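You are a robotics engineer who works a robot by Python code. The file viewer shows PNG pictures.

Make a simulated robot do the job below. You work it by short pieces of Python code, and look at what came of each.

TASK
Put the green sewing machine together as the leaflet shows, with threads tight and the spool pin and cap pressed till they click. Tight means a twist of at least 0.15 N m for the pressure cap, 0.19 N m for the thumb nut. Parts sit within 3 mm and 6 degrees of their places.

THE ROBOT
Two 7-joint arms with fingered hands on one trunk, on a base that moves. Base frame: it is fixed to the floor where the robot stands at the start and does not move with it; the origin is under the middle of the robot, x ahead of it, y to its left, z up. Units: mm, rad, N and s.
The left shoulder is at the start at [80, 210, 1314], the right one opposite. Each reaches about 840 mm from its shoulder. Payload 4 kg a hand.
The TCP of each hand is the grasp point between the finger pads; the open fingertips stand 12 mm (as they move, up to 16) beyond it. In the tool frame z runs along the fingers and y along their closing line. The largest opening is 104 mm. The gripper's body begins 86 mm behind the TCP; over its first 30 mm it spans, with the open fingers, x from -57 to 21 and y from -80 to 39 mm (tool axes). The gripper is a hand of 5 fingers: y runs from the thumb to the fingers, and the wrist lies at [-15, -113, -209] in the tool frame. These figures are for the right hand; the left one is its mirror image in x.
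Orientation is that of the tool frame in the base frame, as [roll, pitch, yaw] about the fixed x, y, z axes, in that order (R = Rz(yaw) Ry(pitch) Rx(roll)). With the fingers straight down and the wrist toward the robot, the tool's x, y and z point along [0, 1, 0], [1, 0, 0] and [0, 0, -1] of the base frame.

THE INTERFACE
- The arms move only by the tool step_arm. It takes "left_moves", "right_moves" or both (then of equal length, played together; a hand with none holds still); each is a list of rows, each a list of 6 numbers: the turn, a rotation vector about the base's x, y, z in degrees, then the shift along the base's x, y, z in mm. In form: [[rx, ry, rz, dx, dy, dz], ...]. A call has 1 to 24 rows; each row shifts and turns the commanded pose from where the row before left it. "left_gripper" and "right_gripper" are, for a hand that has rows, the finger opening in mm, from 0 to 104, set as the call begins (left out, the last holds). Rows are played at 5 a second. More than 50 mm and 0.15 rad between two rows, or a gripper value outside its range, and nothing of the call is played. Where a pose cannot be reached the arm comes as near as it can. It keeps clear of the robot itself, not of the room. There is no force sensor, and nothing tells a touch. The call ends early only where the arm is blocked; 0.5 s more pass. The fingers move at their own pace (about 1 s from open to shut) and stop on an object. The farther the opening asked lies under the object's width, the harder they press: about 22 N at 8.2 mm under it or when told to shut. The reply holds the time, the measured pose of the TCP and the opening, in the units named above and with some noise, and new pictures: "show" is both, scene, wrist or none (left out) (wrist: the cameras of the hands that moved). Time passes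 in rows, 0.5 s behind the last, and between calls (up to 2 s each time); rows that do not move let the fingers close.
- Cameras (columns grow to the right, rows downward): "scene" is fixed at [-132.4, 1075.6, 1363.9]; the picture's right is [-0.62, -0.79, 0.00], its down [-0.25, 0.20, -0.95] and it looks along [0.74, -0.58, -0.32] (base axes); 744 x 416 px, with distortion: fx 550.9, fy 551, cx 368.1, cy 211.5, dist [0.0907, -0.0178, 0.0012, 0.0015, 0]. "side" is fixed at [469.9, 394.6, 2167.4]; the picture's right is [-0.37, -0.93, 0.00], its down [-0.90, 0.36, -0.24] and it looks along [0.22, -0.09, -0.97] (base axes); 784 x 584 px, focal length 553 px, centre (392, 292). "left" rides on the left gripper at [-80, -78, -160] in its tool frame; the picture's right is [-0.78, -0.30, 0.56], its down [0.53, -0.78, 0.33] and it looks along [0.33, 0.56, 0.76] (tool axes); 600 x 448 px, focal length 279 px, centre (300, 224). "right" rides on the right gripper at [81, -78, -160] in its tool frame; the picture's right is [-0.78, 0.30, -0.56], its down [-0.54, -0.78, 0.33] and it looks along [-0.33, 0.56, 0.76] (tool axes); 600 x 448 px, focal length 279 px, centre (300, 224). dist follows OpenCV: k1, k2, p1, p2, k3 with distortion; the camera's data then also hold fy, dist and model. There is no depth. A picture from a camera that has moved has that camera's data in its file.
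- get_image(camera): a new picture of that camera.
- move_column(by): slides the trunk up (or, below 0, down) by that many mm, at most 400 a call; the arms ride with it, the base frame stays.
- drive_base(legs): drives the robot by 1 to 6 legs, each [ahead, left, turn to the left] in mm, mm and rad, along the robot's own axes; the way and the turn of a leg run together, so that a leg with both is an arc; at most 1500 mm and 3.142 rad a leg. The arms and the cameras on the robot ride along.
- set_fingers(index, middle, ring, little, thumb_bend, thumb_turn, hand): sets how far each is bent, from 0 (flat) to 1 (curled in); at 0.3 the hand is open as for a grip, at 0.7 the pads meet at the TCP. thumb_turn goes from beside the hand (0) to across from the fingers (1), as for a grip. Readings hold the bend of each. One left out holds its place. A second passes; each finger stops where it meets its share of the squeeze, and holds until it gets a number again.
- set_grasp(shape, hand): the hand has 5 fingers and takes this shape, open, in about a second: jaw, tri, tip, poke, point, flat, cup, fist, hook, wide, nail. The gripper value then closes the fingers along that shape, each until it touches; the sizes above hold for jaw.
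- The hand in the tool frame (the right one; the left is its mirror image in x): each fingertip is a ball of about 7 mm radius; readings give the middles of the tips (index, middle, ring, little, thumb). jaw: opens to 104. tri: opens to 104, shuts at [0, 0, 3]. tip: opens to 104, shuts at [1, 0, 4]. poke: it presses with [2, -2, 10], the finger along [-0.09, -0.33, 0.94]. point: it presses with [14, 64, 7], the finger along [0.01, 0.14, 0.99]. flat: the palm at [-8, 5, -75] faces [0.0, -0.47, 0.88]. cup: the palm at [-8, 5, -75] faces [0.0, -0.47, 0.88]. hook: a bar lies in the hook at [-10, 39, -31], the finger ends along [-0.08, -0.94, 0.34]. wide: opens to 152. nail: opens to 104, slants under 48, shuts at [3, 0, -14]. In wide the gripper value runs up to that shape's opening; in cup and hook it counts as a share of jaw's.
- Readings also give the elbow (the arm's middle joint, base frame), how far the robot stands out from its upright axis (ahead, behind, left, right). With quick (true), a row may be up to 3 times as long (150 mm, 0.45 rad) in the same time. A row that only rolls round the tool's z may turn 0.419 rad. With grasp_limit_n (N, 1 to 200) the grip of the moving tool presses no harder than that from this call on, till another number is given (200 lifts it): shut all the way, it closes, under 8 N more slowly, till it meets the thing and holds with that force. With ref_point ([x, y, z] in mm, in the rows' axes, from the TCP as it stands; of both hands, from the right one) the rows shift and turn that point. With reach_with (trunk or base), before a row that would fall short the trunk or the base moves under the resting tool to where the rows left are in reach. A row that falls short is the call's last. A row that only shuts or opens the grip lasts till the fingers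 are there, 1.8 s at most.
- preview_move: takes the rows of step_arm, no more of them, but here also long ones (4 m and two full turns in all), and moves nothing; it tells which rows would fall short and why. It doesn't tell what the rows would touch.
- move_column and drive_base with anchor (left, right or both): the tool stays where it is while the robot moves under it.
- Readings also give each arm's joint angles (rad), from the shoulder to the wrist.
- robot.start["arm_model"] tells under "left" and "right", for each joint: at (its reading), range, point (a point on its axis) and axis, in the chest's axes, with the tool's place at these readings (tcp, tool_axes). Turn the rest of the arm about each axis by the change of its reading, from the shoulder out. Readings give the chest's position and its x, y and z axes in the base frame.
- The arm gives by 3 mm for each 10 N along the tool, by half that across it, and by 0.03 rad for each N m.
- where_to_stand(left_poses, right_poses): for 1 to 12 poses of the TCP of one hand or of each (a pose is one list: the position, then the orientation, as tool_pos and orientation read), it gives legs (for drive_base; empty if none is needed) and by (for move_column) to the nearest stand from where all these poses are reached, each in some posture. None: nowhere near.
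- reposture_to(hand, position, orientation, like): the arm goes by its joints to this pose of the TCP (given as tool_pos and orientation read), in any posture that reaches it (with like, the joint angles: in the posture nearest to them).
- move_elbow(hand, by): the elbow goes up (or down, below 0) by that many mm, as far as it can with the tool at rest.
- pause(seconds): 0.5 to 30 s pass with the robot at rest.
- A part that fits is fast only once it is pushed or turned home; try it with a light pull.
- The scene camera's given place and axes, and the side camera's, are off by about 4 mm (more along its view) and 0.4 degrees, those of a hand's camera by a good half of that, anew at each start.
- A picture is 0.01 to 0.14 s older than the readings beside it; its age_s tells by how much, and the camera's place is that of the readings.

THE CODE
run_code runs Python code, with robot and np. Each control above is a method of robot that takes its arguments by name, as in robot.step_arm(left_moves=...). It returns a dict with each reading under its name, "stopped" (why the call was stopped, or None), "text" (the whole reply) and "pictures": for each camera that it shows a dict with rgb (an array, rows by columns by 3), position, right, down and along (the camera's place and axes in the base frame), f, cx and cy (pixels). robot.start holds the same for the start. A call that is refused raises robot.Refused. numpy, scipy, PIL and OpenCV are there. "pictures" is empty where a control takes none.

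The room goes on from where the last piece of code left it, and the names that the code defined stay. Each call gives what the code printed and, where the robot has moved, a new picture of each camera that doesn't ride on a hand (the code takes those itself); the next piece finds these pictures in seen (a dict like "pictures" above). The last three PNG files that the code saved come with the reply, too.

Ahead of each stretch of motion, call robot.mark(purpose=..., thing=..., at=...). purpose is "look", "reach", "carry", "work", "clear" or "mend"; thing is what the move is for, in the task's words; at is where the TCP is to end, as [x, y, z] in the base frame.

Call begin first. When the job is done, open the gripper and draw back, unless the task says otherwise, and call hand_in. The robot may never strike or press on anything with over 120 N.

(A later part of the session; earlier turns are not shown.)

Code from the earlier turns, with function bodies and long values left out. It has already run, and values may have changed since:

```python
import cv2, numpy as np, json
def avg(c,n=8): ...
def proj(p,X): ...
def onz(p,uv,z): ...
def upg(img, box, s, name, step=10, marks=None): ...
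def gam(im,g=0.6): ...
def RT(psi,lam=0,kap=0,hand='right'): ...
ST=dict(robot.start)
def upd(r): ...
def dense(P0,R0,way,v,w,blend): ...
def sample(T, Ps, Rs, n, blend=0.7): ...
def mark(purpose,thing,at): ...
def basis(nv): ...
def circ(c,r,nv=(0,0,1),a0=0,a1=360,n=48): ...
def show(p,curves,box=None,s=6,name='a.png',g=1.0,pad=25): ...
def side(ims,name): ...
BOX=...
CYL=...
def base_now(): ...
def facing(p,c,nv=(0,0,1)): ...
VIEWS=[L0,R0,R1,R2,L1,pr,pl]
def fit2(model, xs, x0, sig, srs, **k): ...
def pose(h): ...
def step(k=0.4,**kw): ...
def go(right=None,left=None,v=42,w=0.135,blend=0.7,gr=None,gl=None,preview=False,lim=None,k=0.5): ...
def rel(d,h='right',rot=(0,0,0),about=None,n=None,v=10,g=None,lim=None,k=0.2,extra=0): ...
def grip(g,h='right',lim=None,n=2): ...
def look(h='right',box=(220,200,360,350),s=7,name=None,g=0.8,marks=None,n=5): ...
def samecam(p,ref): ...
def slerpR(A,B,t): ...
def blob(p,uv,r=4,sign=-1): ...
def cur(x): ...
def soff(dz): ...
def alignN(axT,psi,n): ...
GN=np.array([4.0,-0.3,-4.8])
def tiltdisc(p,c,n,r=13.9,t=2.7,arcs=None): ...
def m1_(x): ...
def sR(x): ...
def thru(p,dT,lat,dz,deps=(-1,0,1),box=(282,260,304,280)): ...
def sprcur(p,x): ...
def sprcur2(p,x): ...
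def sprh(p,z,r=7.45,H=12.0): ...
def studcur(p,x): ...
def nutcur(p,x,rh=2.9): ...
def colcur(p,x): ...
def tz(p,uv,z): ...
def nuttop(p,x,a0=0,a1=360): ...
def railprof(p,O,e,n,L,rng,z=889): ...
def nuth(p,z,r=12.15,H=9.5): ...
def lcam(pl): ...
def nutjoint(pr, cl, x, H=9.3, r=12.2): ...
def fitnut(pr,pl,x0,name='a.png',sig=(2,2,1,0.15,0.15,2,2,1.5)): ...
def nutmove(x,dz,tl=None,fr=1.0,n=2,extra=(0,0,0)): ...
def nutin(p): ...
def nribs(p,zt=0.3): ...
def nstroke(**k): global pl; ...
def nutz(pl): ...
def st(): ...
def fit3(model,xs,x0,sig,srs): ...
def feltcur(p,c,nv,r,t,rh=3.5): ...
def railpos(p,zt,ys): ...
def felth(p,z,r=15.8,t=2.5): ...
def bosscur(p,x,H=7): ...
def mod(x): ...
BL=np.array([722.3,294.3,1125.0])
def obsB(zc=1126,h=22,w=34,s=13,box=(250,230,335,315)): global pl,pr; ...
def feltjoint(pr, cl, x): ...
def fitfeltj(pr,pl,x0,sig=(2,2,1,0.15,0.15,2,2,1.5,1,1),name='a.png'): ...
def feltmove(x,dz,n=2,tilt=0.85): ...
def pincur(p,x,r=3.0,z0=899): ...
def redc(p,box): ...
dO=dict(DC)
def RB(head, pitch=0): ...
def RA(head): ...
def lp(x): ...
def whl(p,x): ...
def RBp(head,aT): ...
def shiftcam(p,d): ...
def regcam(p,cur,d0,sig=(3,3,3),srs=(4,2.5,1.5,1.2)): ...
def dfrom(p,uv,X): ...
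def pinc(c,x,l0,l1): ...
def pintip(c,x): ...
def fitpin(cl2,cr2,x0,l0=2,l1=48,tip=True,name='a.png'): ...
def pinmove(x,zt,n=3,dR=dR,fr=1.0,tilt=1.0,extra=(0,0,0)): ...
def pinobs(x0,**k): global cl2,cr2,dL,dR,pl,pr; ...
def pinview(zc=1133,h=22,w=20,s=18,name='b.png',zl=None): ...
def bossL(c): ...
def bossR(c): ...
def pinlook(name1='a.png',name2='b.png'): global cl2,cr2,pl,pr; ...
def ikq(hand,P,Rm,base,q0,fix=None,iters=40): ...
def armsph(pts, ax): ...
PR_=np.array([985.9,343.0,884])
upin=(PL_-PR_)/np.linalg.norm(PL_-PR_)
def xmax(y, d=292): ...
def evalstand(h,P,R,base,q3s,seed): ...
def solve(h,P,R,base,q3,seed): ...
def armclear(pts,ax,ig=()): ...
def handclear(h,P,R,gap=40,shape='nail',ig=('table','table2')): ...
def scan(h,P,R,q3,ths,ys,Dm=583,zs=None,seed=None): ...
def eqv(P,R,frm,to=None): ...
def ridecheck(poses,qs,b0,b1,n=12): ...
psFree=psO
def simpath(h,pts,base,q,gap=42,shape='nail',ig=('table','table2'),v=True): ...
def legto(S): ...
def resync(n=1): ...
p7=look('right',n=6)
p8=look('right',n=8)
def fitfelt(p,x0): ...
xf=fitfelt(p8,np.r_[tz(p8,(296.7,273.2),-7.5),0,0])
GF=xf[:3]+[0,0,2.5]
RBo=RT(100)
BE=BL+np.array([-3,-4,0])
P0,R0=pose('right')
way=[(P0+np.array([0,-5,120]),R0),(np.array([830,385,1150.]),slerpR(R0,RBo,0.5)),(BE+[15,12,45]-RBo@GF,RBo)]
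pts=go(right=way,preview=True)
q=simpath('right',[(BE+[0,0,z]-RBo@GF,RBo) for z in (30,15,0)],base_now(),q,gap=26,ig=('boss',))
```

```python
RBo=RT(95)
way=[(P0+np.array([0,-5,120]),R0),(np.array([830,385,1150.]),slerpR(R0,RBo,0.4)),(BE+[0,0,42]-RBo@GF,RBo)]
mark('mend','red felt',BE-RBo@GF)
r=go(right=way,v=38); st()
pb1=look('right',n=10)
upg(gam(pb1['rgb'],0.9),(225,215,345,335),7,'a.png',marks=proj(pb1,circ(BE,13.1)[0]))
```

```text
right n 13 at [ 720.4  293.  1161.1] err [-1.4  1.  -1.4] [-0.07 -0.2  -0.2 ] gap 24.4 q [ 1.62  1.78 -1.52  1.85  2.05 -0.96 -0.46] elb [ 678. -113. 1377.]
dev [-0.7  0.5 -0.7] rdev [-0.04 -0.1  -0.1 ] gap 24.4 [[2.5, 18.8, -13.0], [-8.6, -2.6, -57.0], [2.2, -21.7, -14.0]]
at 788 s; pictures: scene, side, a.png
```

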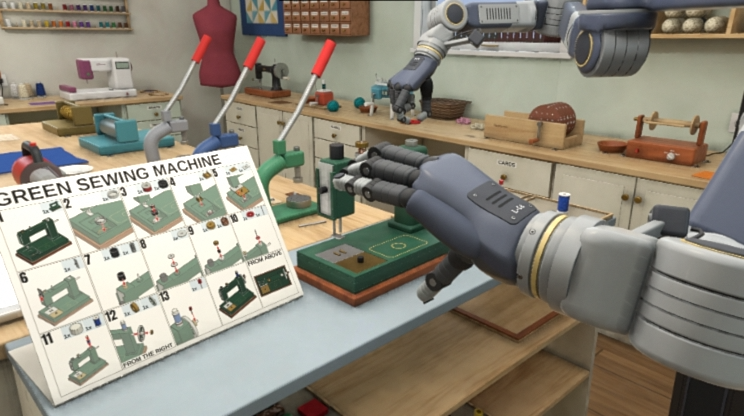

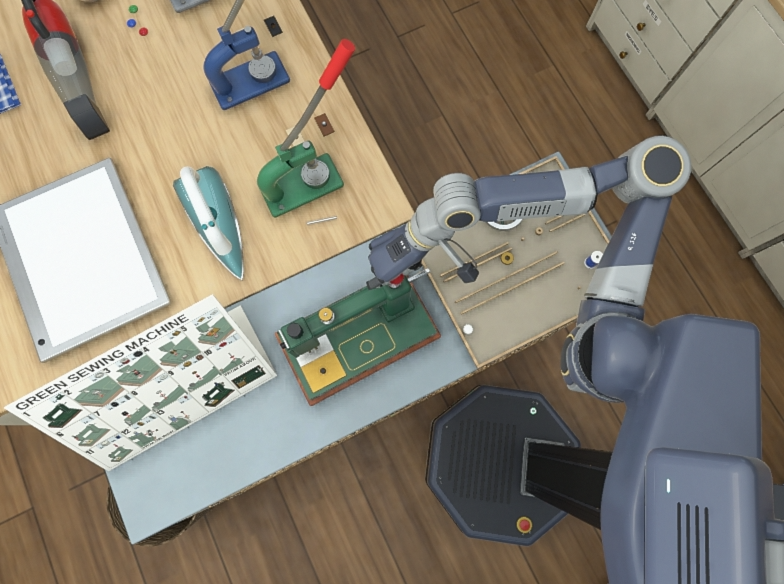

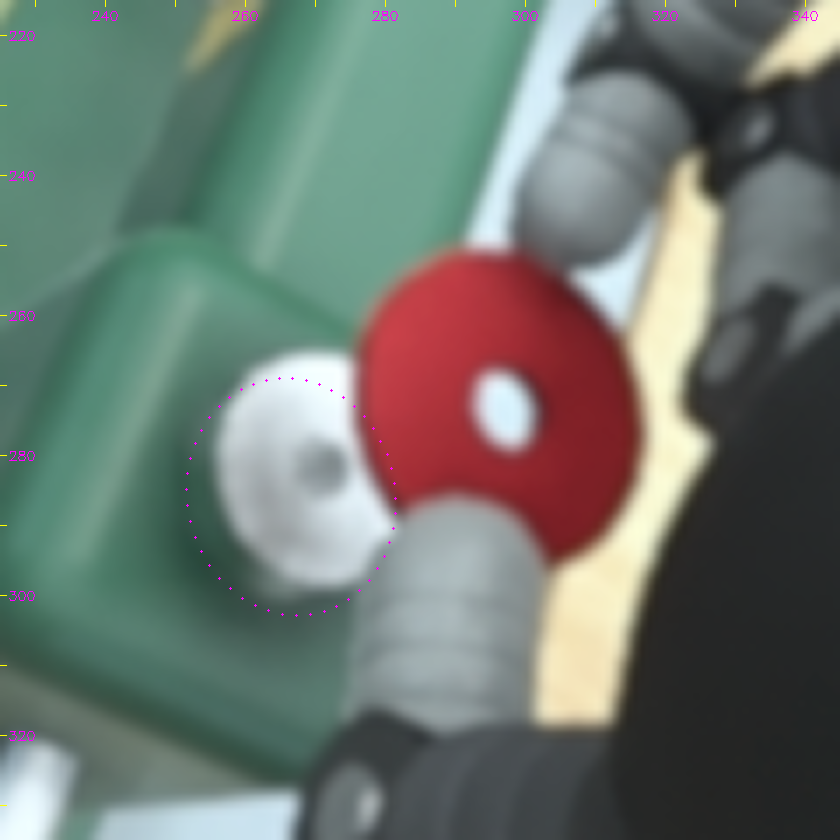

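```python
ps=avg('side',24); psO=samecam(ps,dO); psO['f']=dO['f']
hb=blob(pb1,(271.0,281.7),r=6,sign=-1); print(hb,onz(pb1,hb,1125),onz(pb1,hb,1121))
hO=blob(psFree,proj(psFree,BL)[0],r=3,sign=-1); BLo=onz(psFree,hO,1125); print(hO,BLo)
u=proj(psO,BLo+[0,0,44])[0]; print(u)
upg(ps['rgb'],(375,255,420,300),16,'a.png',marks=np.vstack([proj(psO,circ(BLo+[0,0,44],15.65)[0]),[u]]))
P_,R_=pose('right'); print('felt top EST',P_+R_@xf[:3])
```

```text
[270.928 282.188] [ 720.951  294.446 1125.   ] [ 722.449  296.209 1121.   ]
[394.244 281.365] [ 722.961  294.471 1125.   ]
[394.249 275.418]
felt top EST [ 718.6    290.808 1168.807]
at 788 s; pictures: a.png
```

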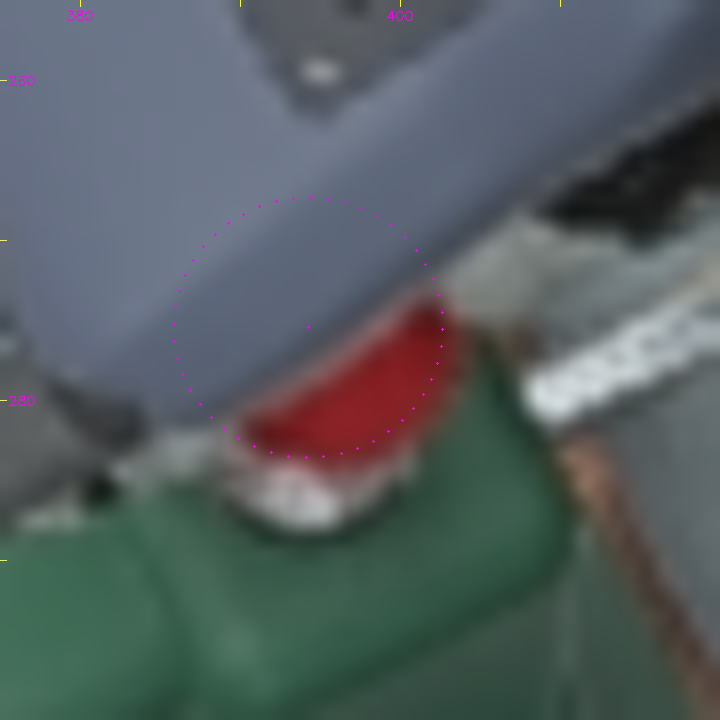

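```python
BE=np.array([720.6,294.0,1126.0])
r=go(right=[(BE+[0,0,9]-RBo@GF,RBo,16)],k=0.7); st()
pb2=look('right',n=10); ps=avg('side',24); psO=samecam(ps,dO); psO['f']=dO['f']
P_,R_=pose('right'); print('felt bottom EST',P_+R_@GF)
a=upg(gam(pb2['rgb'],0.9),(255,235,335,315),9,None,marks=np.vstack([proj(pb2,circ(BE,13.1)[0]),proj(pb2,circ(BE-[0,0,11],13.1,n=24)[0])]))
b_=upg(ps['rgb'],(375,258,420,303),16,None,marks=np.vstack([proj(psO,circ(BLo+[0,0,11.5],15.65)[0])]))
side([a,b_],'a.png')
```

```text
right n 4 at [ 722.4  296.8 1131.5] err [-0.7  1.1  1. ] [-0.1  -0.14 -0.13] gap 24.4 q [ 1.6   1.73 -1.59  1.84  1.98 -0.92 -0.46] elb [ 682. -113. 1360.]
dev [-0.2  0.3  0.3] rdev [-0.03 -0.04 -0.04] gap 24.4 [[2.5, 18.8, -13.0], [-8.6, -2.6, -57.0], [2.2, -21.7, -14.0]]
felt bottom EST [ 720.133  294.778 1135.669]
at 789 s; pictures: scene, side, a.png
```

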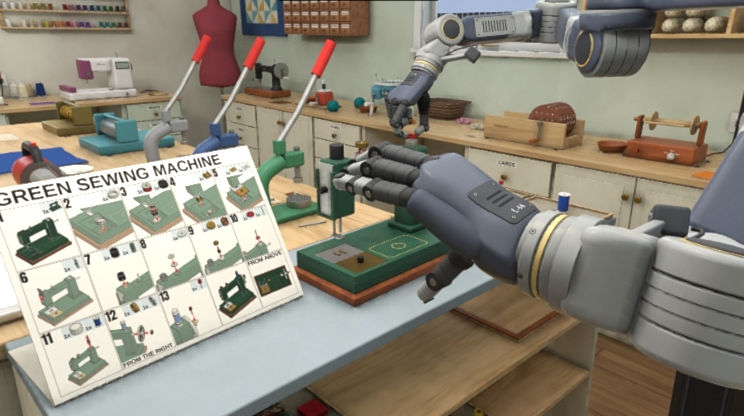

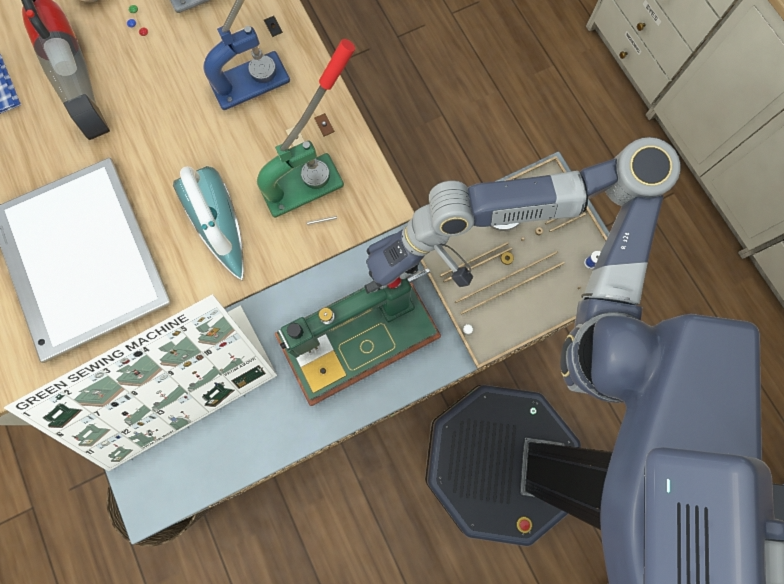

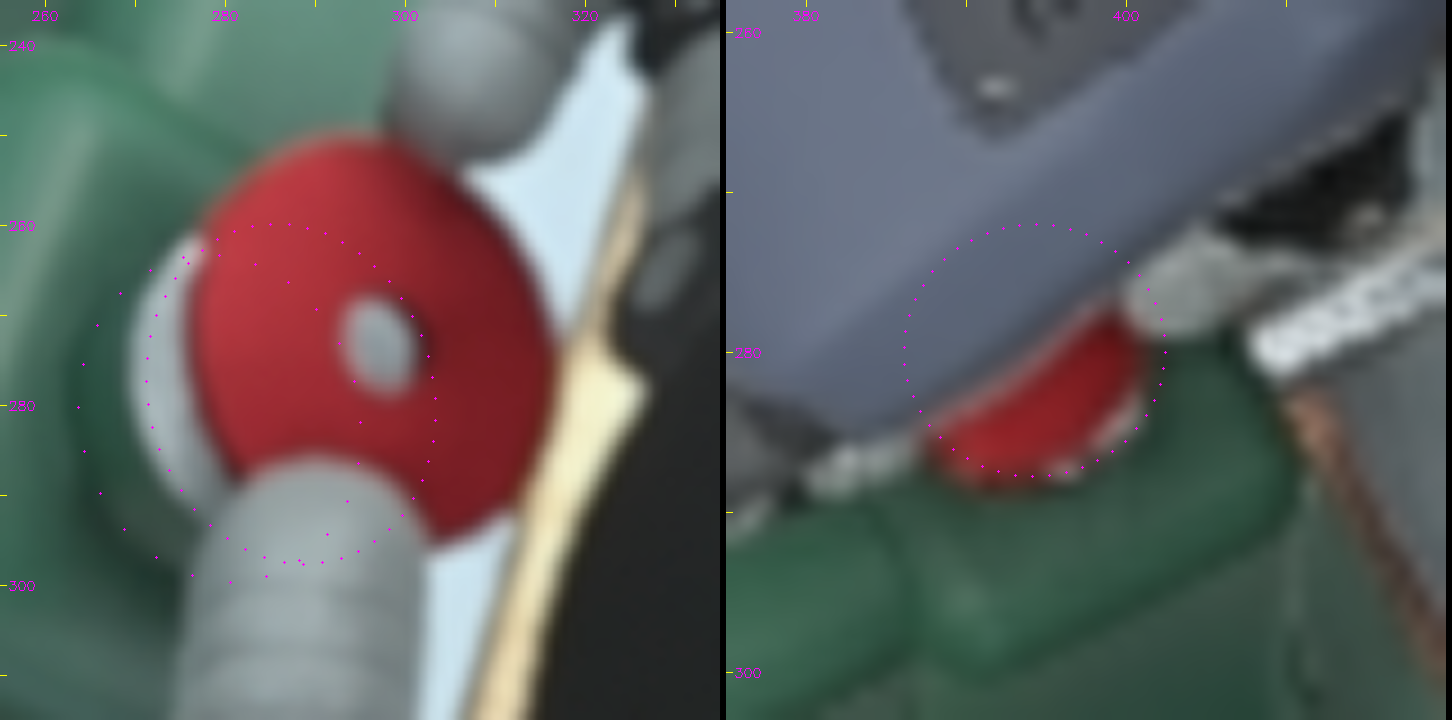

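```python
def fitboss(p,z,x0):
    def cs(x):
        c=np.r_[x,z]; f=facing(p,c); return [circ(c,13.1,(0,0,1),f-50,f+55,20)]
    x=fit2(lambda x:[(p,e) for e in cs(x)],x0,x0,[3,3],(3.5,2,1.2)); return x,cs(x)
P_,R_=pose('right'); Fb=P_+R_@GF
for z in (1123,1126,1129):
    x,cs_=fitboss(pb2,z,BE[:2]+[-1,-1.5]); print(z,(Fb[:2]-x).round(2),fit2.info)
a=show(pb2,cs_,s=10,name=None,pad=10)
red=dict(psO); rr=ps['f32'][...,0]-ps['f32'][...,1]; red['g']=np.repeat(rr[...,None],3,2)
for h_ in (9,12,15):
    def cs(x):
        c=np.r_[x,1125+h_]; f=facing(psO,c); return [circ(c,15.65,(0,0,1),f-25,f+75,20)]
    x=fit2(lambda x:[(red,e) for e in cs(x)],BLo[:2]+[0,2],BLo[:2]+[0,2],[3,3],(2.5,1.5,1.2)); print(h_,(x-BLo[:2]).round(2),fit2.info)
side([a,show(psO,cs(x),s=20,name=None,pad=6)],'a.png')
```

```text
1123 [-0.18 -0.39] (18, 0.07)
1126 [0.9 0.9] (18, 0.02)
1129 [1.98 2.24] (19, 0.08)
9 [1.35 3.12] (20, 0.06)
12 [0.67 3.44] (20, 0.04)
15 [-0.05  3.73] (20, 0.05)
at 789 s; pictures: a.png
```

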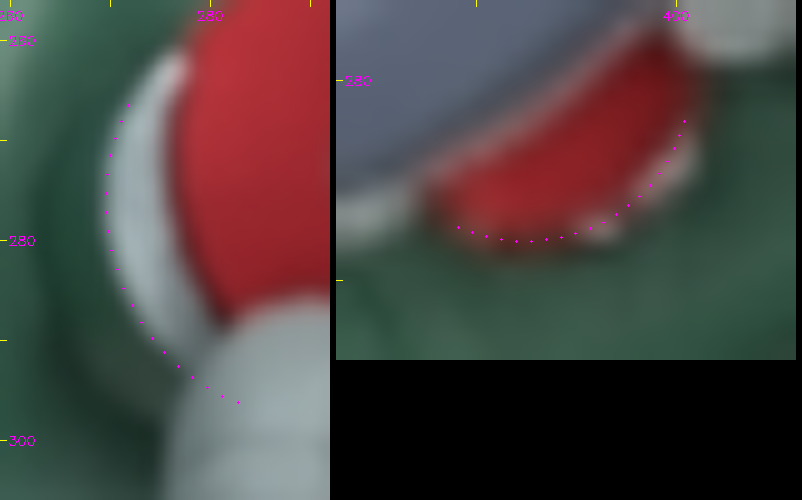

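```python
r=rel([-1.5,-2.2,-5.5],n=2,k=0); st()
def feltobs():
    global pb2,ps,psO
    pb2=look('right',n=10); ps=avg('side',24); psO=samecam(ps,dO); psO['f']=dO['f']
    a=upg(gam(pb2['rgb'],0.9),(255,235,335,315),9,None)
    b_=upg(ps['rgb'],(375,258,420,303),16,None,marks=np.vstack([proj(psO,circ(BLo+[0,0,3],15.65)[0])]))
    side([a,b_],'a.png')
feltobs()
```

```text
est [ 721.1  294.3 1125.7] dev [-0.9  0.6  1.2] [ 0.04  0.06 -0.09] gap 24.4
dev [-0.9  0.6  1.2] rdev [ 0.04  0.06 -0.09] gap 24.4 [[2.5, 18.8, -13.0], [-8.6, -2.6, -57.0], [2.2, -21.7, -14.0]]
at 790 s; pictures: scene, side, a.png
```

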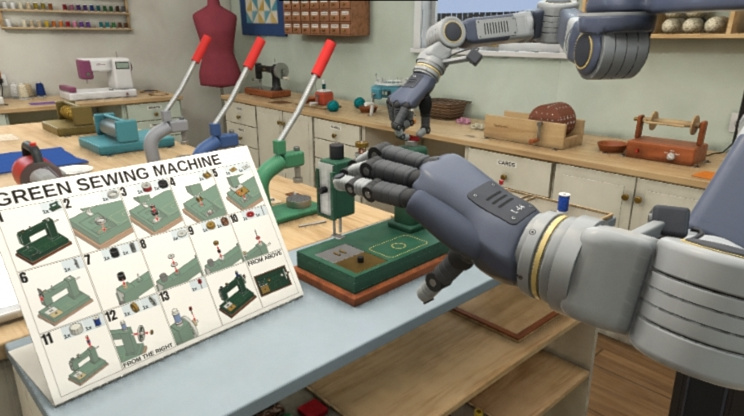

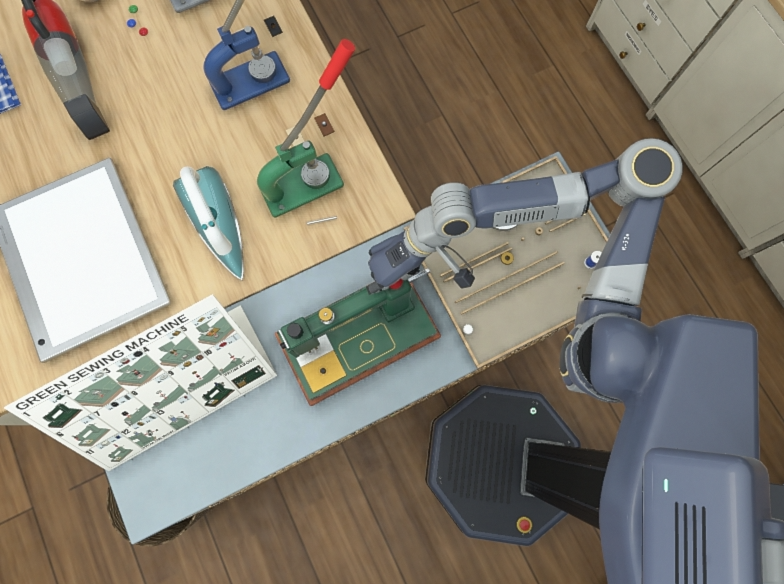

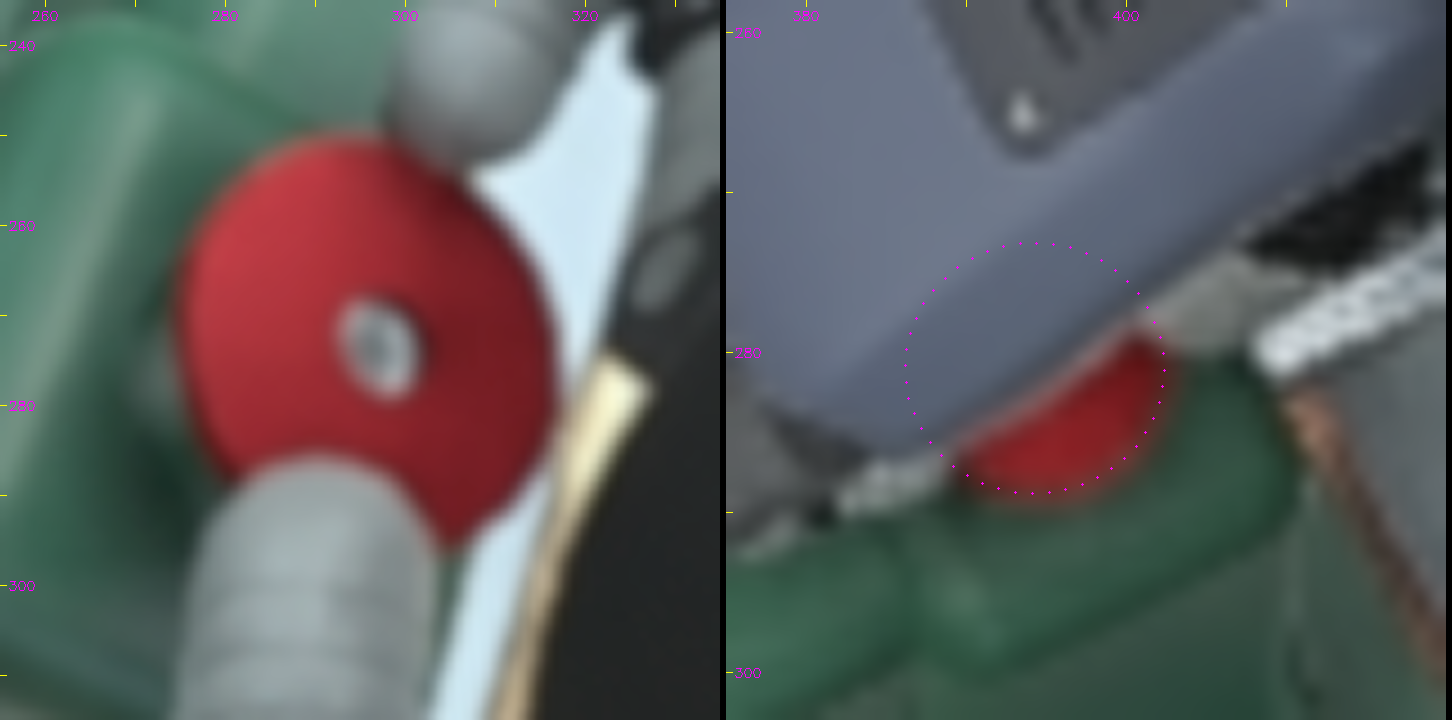

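```python
r=rel([0.6,0.6,-1.5],n=1,k=0); st(); feltobs()
```

```text
est [ 721.7  294.9 1124.2] dev [-0.4 -1.   1.1] [ 0.01 -0.01 -0.02] gap 24.4
dev [-0.4 -1.   1.1] rdev [ 0.01 -0.01 -0.02] gap 24.4 [[2.5, 18.8, -13.0], [-8.6, -2.6, -57.0], [2.2, -21.7, -14.0]]
at 791 s; pictures: scene, side, a.png
```

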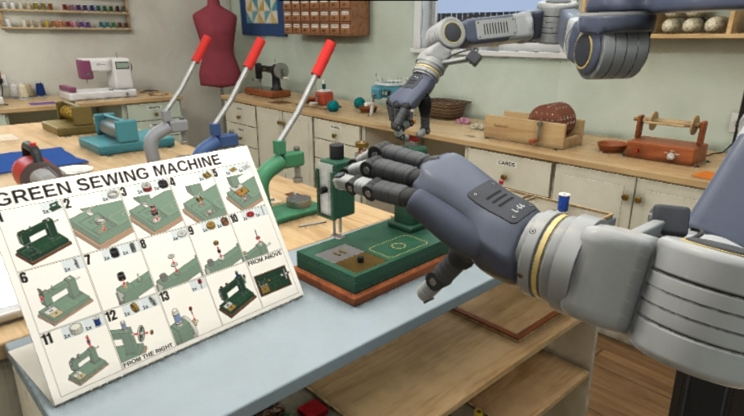

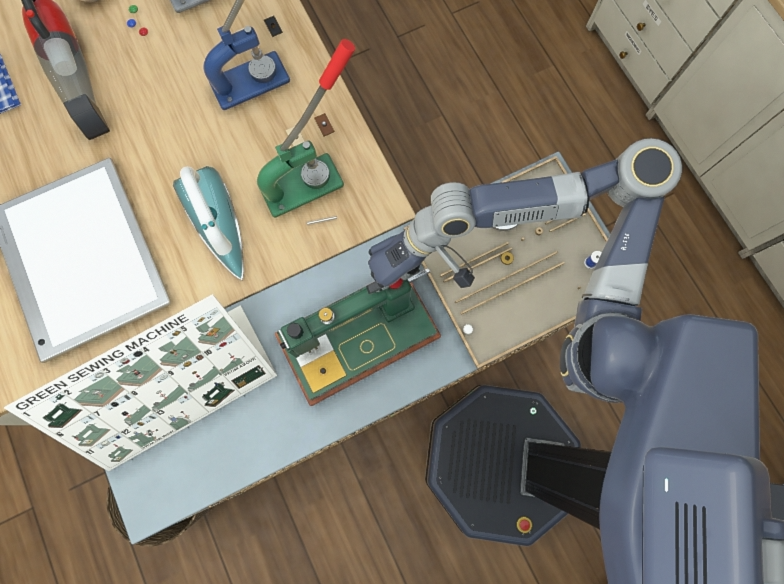

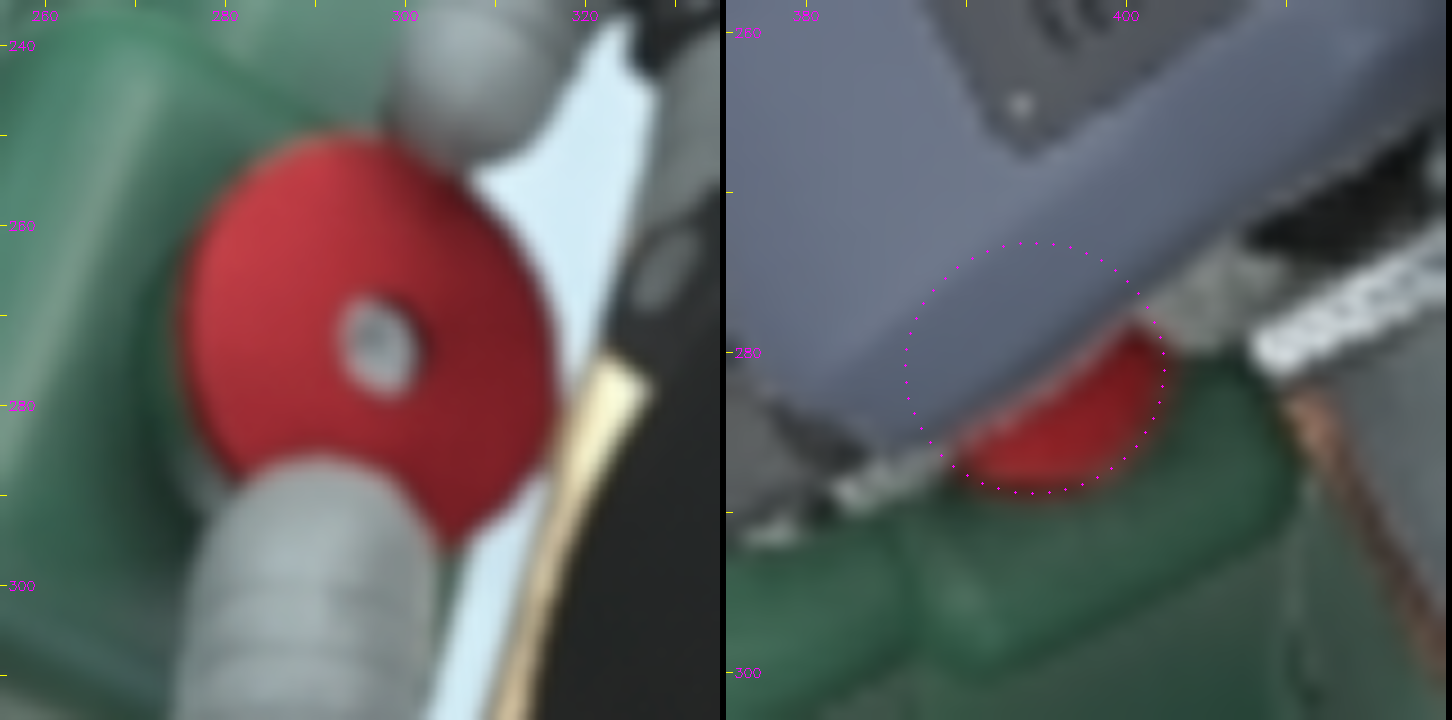

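```python
P_,R_=pose('right'); mark('clear','red felt',P_+[0,0,30])
r=step(k=0.5,right_moves=[[0]*6,[0]*6,[0]*6,[0,0,0,0,0,4],[0,0,0,0,0,12],[0,0,0,0,0,22]],right_gripper=40,grasp_limit_n=6); st()
pb3=look('right',n=10); ps=avg('side',24); psO=samecam(ps,dO); psO['f']=dO['f']
a=upg(gam(pb3['rgb'],0.9),(235,240,315,320),9,None)
b_=upg(ps['rgb'],(375,258,420,303),16,None,marks=np.vstack([proj(psO,circ(BLo+[0,0,2.5],15.65)[0])]))
side([a,b_],'a.png')
```

```text
dev [-0.9 -0.3  0.2] rdev [-0.01 -0.   -0.02] gap 41.4 [[0.9, 27.1, -14.3], [-8.9, -3.7, -46.7], [0.8, -27.8, -15.4]]
at 793 s; pictures: scene, side, a.png
```

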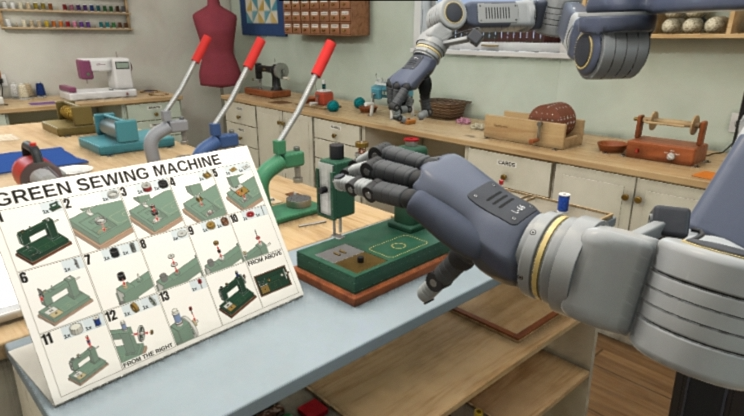

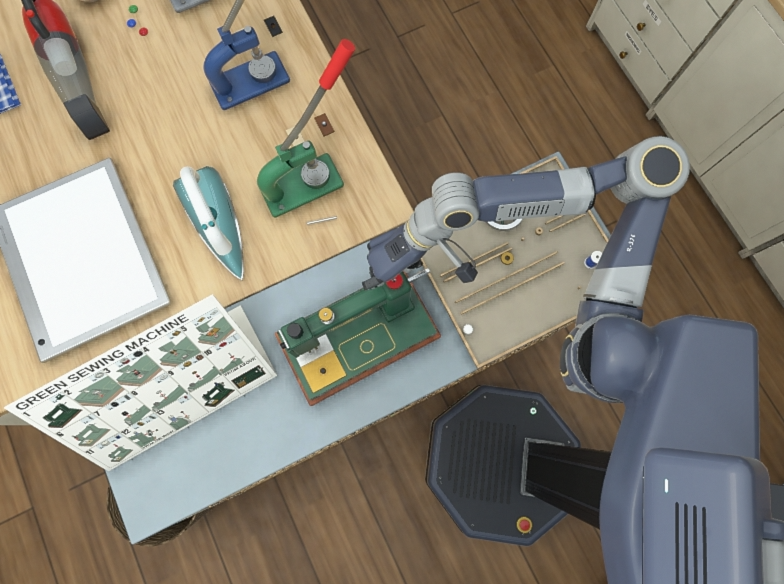

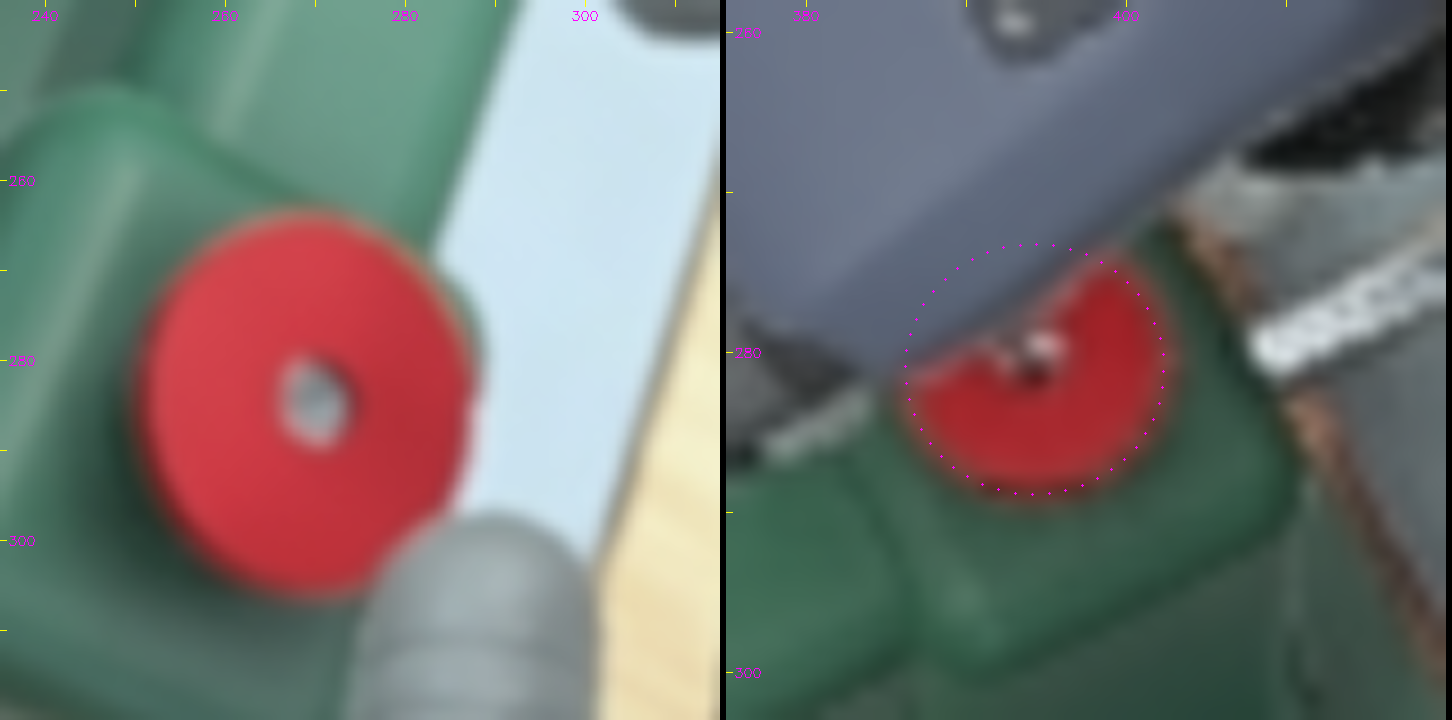

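```python
CYL['boss']=(722.3,294.3,16,1110,1128.5)
PLe=np.array([991.1,413.8,882]); PRe=np.array([980.9,341.0,882]); upe=(PLe-PRe)/np.linalg.norm(PLe-PRe); psiE=np.degrees(np.arctan2(-upe[0],upe[1])); print(psiE)
BOX['lever']=(215,420,465,520,1060,1350)
RPk=RT(psiE-2,5,2); print(RPk.round(3))
Gp=PR_+14*upin; Gp[2]=880; PPk=Gp-RPk@GN
b0=base_now(); b1=(*b0[:3],1445.)
for SBt in ((202,320,b0[2],1445),(206,280,b0[2],1440),(198,360,b0[2],1440),(202,320,b0[2],1435)):
    b1=(*b0[:3],SBt[3])
    Pa,Ra=eqv(*pose('right'),b0,b1); Hh=eqv(PPk+[-25,0,170],RPk,SBt,b1)
    T_,Ps_,Rs_=dense(Pa,Ra,[Hh],42,0.135,0.7); pts=sample(T_,Ps_,Rs_,18)
    print(SBt); q=simpath('right',pts,b1,ST['right_joint angles'],gap=16)
    for q3 in (q[2],-2.1):
        q1,e,pt,ax=ikq('right',*Hh,b1,q,q3); print('  hover',q1.round(2),pt[3].round()); 
        simpath('right',[(PPk+np.array([-25,0,170])*t,RPk) for t in np.linspace(1,0,16)],SBt,q1,gap=16)
```

```text
-7.975785506601531
[[ 0.173  0.984 -0.049]
 [ 0.981 -0.176 -0.08 ]
 [-0.087 -0.035 -0.996]]
(202, 320, 1.055, 1445)
arm (146.0, 'j7', 'lever', 17) hand (84.2, 'index', 'lever', 17) ikerr 0.0001 margin 0.19 q [ 1.38  1.46 -2.14  1.16  0.95 -0.87  1.44] elb [ 716.  -53. 1422.]
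  hover [ 1.38  1.46 -2.14  1.16  0.95 -0.87  1.44] [ 716.  -53. 1422.]
arm (32.9, 'fore', 'boss', 15) hand (13.1, 'index', 'pressbase', 15) ikerr 0.0001 margin 0.26 q [ 1.03  0.98 -2.09  0.29  1.05 -0.5   1.18] elb [ 680.  276. 1288.]
  hover [ 1.39  1.43 -2.1   1.16  0.92 -0.89  1.41] [ 714.  -57. 1414.]
arm (31.6, 'fore', 'boss', 15) hand (13.1, 'index', 'pressbase', 15) ikerr 0.0001 margin 0.26 q [ 1.03  0.98 -2.05  0.29  1.02 -0.51  1.17] elb [ 679.  275. 1286.]
(206, 280, 1.055, 1440)
arm (137.0, 'j6', 'pillar', 17) hand (73.3, 'index', 'lever', 17) ikerr 0.0001 margin 0.22 q [ 1.27  1.47 -2.15  1.14  0.99 -0.91  1.49] elb [ 727.  -24. 1422.]
  hover [ 1.27  1.47 -2.15  1.14  0.99 -0.91  1.49] [ 727.  -24. 1422.]
arm (31.6, 'fore', 'boss', 15) hand (13.1, 'index', 'pressbase', 15) ikerr 0.0001 margin 0.24 q [ 0.93  0.99 -2.1   0.27  1.08 -0.55  1.23] elb [ 686.  262. 1285.]
  hover [ 1.29  1.44 -2.1   1.14  0.95 -0.94  1.47] [ 724.  -29. 1412.]
arm (30.1, 'fore', 'boss', 15) hand (13.1, 'index', 'pressbase', 15) ikerr 0.0001 margin 0.24 q [ 0.93  0.99 -2.05  0.27  1.04 -0.56  1.22] elb [ 684.  260. 1283.]
(198, 360, 1.055, 1440)
arm (155.9, 'j7', 'lever', 17) hand (107.6, 'index', 'lever', 16) ikerr 0.0001 margin 0.15 q [ 1.48  1.47 -2.14  1.18  0.95 -0.82  1.37] elb [ 704.  -80. 1421.]
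  hover [ 1.48  1.47 -2.14  1.18  0.95 -0.82  1.37] [ 704.  -80. 1421.]
arm (33.9, 'fore', 'boss', 15) hand (13.1, 'index', 'pressbase', 15) ikerr 0.0001 margin 0.32 q [ 1.15  1.01 -2.11  0.36  1.04 -0.48  1.14] elb [ 677.  286. 1289.]
  hover [ 1.49  1.45 -2.1   1.18  0.93 -0.85  1.34] [ 701.  -84. 1413.]
arm (32.4, 'fore', 'boss', 15) hand (13.1, 'index', 'pressbase', 15) ikerr 0.0001 margin 0.32 q [ 1.15  1.   -2.07  0.36  1.01 -0.48  1.13] elb [ 675.  285. 1287.]
(202, 320, 1.055, 1435)
arm (146.0, 'j7', 'lever', 17) hand (84.2, 'index', 'lever', 17) ikerr 0.0001 margin 0.19 q [ 1.38  1.49 -2.15  1.18  0.97 -0.87  1.44] elb [ 717.  -54. 1421.]
  hover [ 1.38  1.49 -2.15  1.18  0.97 -0.87  1.44] [ 717.  -54. 1421.]
arm (33.5, 'fore', 'boss', 15) hand (13.1, 'index', 'pressbase', 15) ikerr 0.0002 margin 0.35 q [ 1.07  1.02 -2.13  0.38  1.03 -0.53  1.23] elb [ 686.  266. 1289.]
  hover [ 1.4   1.46 -2.1   1.18  0.94 -0.9   1.41] [ 714.  -59. 1412.]
arm (31.6, 'fore', 'boss', 15) hand (13.1, 'index', 'pressbase', 15) ikerr 0.0002 margin 0.35 q [ 1.07  1.02 -2.09  0.38  0.99 -0.54  1.22] elb [ 684.  265. 1286.]
at 793 s; pictures: none, as the robot has not moved
```

```python
SC=(185,165,0.0,1340.)
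SBt=(200,345,b0[2],1432.)
print(np.round(eqv(*pose('left'),base_now(),SC)[1],2))
Hx=np.array([722.3,294.3,0])
RL=RA(-30); RR=RA(90)
zR=1200; zL=zR+47
PLh=Hx+[0,0,zL]-RL@[0,0,4]; PRh=Hx+[0,0,zR]-RR@[4,0,-7.7]
PLpre=PLh-RL@[0,0,60]
def seq(P,R,way,n=None):
    T_,Ps_,Rs_=dense(P,R,way,42,0.135,0.7); return sample(T_,Ps_,Rs_,n or int(np.ceil(T_[-1]+1.4)))
Pl0,Rl0=eqv(*pose('left'),base_now(),SC)
ql=simpath('left',seq(Pl0,Rl0,[(PLpre,RL)]),SC,ST['left_joint angles'],gap=30,shape='tri')
ql2=simpath('left',seq(PLpre,RL,[(PLh,RL),(Hx+[0,0,1168]-RL@[0,0,4],RL)],12),SC,ql,gap=6,shape='tri')
# right: from the pin hover to the hand-over
b1=(*b0[:3],SBt[3]); Hh=eqv(PPk+[-25,0,170],RPk,SBt,b1)
q=simpath('right',seq(*eqv(*pose('right'),b0,b1),[Hh]),b1,ST['right_joint angles'],gap=16)
qpick=simpath('right',[(PPk+np.array([-25,0,170])*t,RPk) for t in np.linspace(1,0,16)],SBt,q,gap=16)
qup=simpath('right',[(PPk+np.array([-25,0,170])*t,RPk) for t in np.linspace(0,1,16)],SBt,qpick,gap=16)
Pc,Rc=eqv(PPk+[-25,0,170],RPk,SBt,(*SC[:3],1432)); print(Pc)
for zz in (1432,1340):
    bb=(*SC[:3],zz); Pc,Rc=eqv(PPk+[-25,0,170],RPk,SBt,bb)
    qr=simpath('right',seq(Pc,Rc,[(Pc+[50,100,150],slerpR(Rc,RR,0.3)),(PRh-RR@[0,0,120]+[0,0,20],RR),(PRh,RR)]),bb,qup,gap=3)
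```

```text
[[ 0.76  0.42  0.49]
 [ 0.64 -0.37 -0.67]
 [-0.1   0.83 -0.55]]
arm (81.6, 'j7', 'pcap', 6) hand (51.8, 'thumb', 'pcap', 3) ikerr 0.0 margin 0.24 q [ 0.24  0.41  0.32  1.86  1.56 -1.76 -2.45] elb [ 368.  394. 1058.]
arm (31.8, 'j7', 'nut', 11) hand (29.0, 'index', 'boss', 11) ikerr 0.0001 margin 0.25 q [ 0.15  0.35  0.27  1.62  1.49 -1.61 -2.76] elb [ 351.  382. 1052.]
arm (151.8, 'j7', 'lever', 14) hand (98.6, 'index', 'lever', 14) ikerr 0.0001 margin 0.17 q [ 1.44  1.5  -2.15  1.2   0.98 -0.84  1.4 ] elb [ 710.  -70. 1422.]
arm (34.3, 'fore', 'boss', 15) hand (13.1, 'index', 'pressbase', 15) ikerr 0.0001 margin 0.36 q [ 1.14  1.04 -2.15  0.42  1.02 -0.51  1.22] elb [ 684.  272. 1290.]
arm (34.3, 'fore', 'boss', 0) hand (13.1, 'index', 'pressbase', 0) ikerr 0.0001 margin 0.36 q [ 1.44  1.5  -2.16  1.2   0.98 -0.84  1.4 ] elb [ 694.  183. 1423.]
[ 567.537 -494.515 1045.559]
arm (92.1, 'j7', 'shaft', 22) hand (17.8, 'others', 'boss', 22) ikerr 0.0002 margin 0.16 q [ 0.37  0.51 -1.15  1.33  2.09 -0.2  -0.06] elb [ 389. -112. 1167.]
arm (92.1, 'j7', 'shaft', 22) hand (17.8, 'others', 'boss', 22) ikerr 0.0002 margin 0.16 q [ 0.45  1.21 -1.8   1.54  2.07  0.33  0.75] elb [ 512. -186. 1241.]
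at 793 s; pictures: none, as the robot has not moved
```

```python
for zC in (1314,1370):
  for hl in (-30,-15,0):
    SC=(185,165,0.0,zC); RL=RA(hl); PLh=Hx+[0,0,zL]-RL@[0,0,4]; PLpre=PLh-RL@[0,0,70]
    Pl0,Rl0=eqv(*pose('left'),base_now(),SC); print(zC,hl)
    ql=simpath('left',seq(Pl0,Rl0,[(PLpre,RL)]),SC,ST['left_joint angles'],gap=30,shape='tri')
    ql2=simpath('left',seq(PLpre,RL,[(PLh,RL),(Hx+[0,0,1168]-RL@[0,0,4],RL)],12),SC,ql,gap=6,shape='tri')
for i,v in enumerate(VIEWS):
    X=np.array([-132.4,1075.6,1363.9]); d=X-v['position']
    if d@v['along']>0.6*np.linalg.norm(d):
        u=proj(v,X)[0]
        if 20<u[0]<580 and 20<u[1]<430: print(i,u.round())
```

```text
1314 -30
arm (73.2, 'j7', 'pcap', 5) hand (32.3, 'thumb', 'pcap', 2) ikerr 0.0 margin 0.22 q [ 0.27  0.47  0.33  1.9   1.58 -1.79 -2.35] elb [ 383.  400. 1039.]
arm (31.8, 'j7', 'nut', 11) hand (29.0, 'index', 'boss', 11) ikerr 0.0001 margin 0.22 q [ 0.15  0.39  0.27  1.66  1.48 -1.62 -2.67] elb [ 363.  384. 1030.]
1314 -15
arm (77.8, 'j7', 'pcap', 4) hand (32.8, 'thumb', 'pcap', 2) ikerr 0.0 margin 0.3 q [ 0.2   0.27  0.27  2.18  1.37 -1.5  -2.27] elb [ 327.  382. 1020.]
arm (67.0, 'j7', 'nut', 11) hand (29.0, 'index', 'boss', 11) ikerr 0.0001 margin 0.39 q [ 0.1   0.21  0.22  1.88  1.35 -1.29 -2.6 ] elb [ 310.  375. 1017.]
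1314 0
arm (79.8, 'j7', 'pcap', 3) hand (33.8, 'thumb', 'pcap', 2) ikerr 0.0001 margin 0.18 q [ 0.07  0.09  0.12  2.39  0.95 -1.15 -2.1 ] elb [ 273.  373. 1014.]
arm (95.8, 'j7', 'arm', 11) hand (29.0, 'index', 'boss', 11) ikerr 0.0001 margin 0.19 q [ 0.04  0.05  0.09  2.05  1.1  -0.92 -2.45] elb [ 263.  373. 1014.]
1370 -30
arm (96.6, 'j7', 'pcap', 7) hand (72.5, 'thumb', 'pcap', 5) ikerr 0.0 margin 0.22 q [ 0.25  0.33  0.34  1.85  1.58 -1.77 -2.54] elb [ 344.  388. 1080.]
arm (31.8, 'j7', 'nut', 11) hand (29.0, 'index', 'boss', 11) ikerr 0.0001 margin 0.15 q [ 0.14  0.31  0.28  1.56  1.49 -1.6  -2.85] elb [ 339.  380. 1079.]
1370 -15
arm (107.0, 'j7', 'pcap', 5) hand (75.9, 'thumb', 'pcap', 3) ikerr 0.0 margin 0.3 q [ 0.17  0.08  0.29  2.12  1.43 -1.42 -2.51] elb [ 273.  370. 1070.]
arm (67.0, 'j7', 'nut', 11) hand (29.0, 'index', 'boss', 11) ikerr 0.0001 margin 0.2 q [ 0.08  0.11  0.23  1.78  1.43 -1.24 -2.8 ] elb [ 281.  372. 1070.]
1370 0
arm (113.4, 'j7', 'pcap', 4) hand (77.6, 'thumb', 'pcap', 2) ikerr 0.0001 margin 0.26 q [ 0.05 -0.14  0.13  2.31  1.1  -0.97 -2.38] elb [ 206.  369. 1076.]
arm (95.8, 'j7', 'arm', 11) hand (29.0, 'index', 'boss', 11) ikerr 0.0001 margin 0.27 q [ 0.02 -0.05  0.11  1.93  1.27 -0.82 -2.71] elb [ 232.  372. 1072.]
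at 793 s; pictures: none, as the robot has not moved
```

```python
SC=(185,165,0.0,1314.); RL=RA(-15); PLh=Hx+[0,0,zL]-RL@[0,0,4]; PLpre=PLh-RL@[0,0,70]
mark('mend','spool pin',PPk)
r=upd(robot.move_column(by=120)); print(ST['chest position'],ST['right_tool_pos']); resync()
r=upd(robot.set_grasp(shape='tri',hand='left')); resync()
b1=base_now(); SBt=(200,345,b1[2],b1[3])
Hh=eqv(PPk+[-25,0,170],RPk,SBt,b1); Lh=eqv(PLpre,RL,SC,b1)
pts=go(right=[Hh],left=[Lh],preview=True)
q=simpath('right',pts['right'],b1,ST['right_joint angles'],gap=30); ql=simpath('left',pts['left'],b1,ST['left_joint angles'],gap=100,shape='tri')
ridecheck({'right':Hh,'left':Lh},{'right':q,'left':ql},b1,SBt)
```

```text
[218.9, 95.5, 1432.9] [721.1, 294.0, 1282.3]
Traceback (most recent call last):
  File "code493", line 3, in <module>
    r=upd(robot.move_column(by=120)); print(ST['chest position'],ST['right_tool_pos']); resync()
                                                                                        ~~~~~~^^
  File "code472", line 7, in resync
    for h in ('left','right'): EST[h]=meas(h)
                                      ~~~~^^^
  File "code31", line 4, in meas
    a=campose(h,robot.get_image(camera=h)['pictures'][h]); b=rawpose(h)
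  File "code55", line 4, in campose
    c,A=CAMN[h]; U_,_,V_=np.linalg.svd(Rc(p.get('raw',p))); Rn=U_@V_@A.T
                                       ~~^^^^^^^^^^^^^^^^
TypeError: 'numpy.ndarray' object is not callable
at 795 s; pictures: scene, side
```

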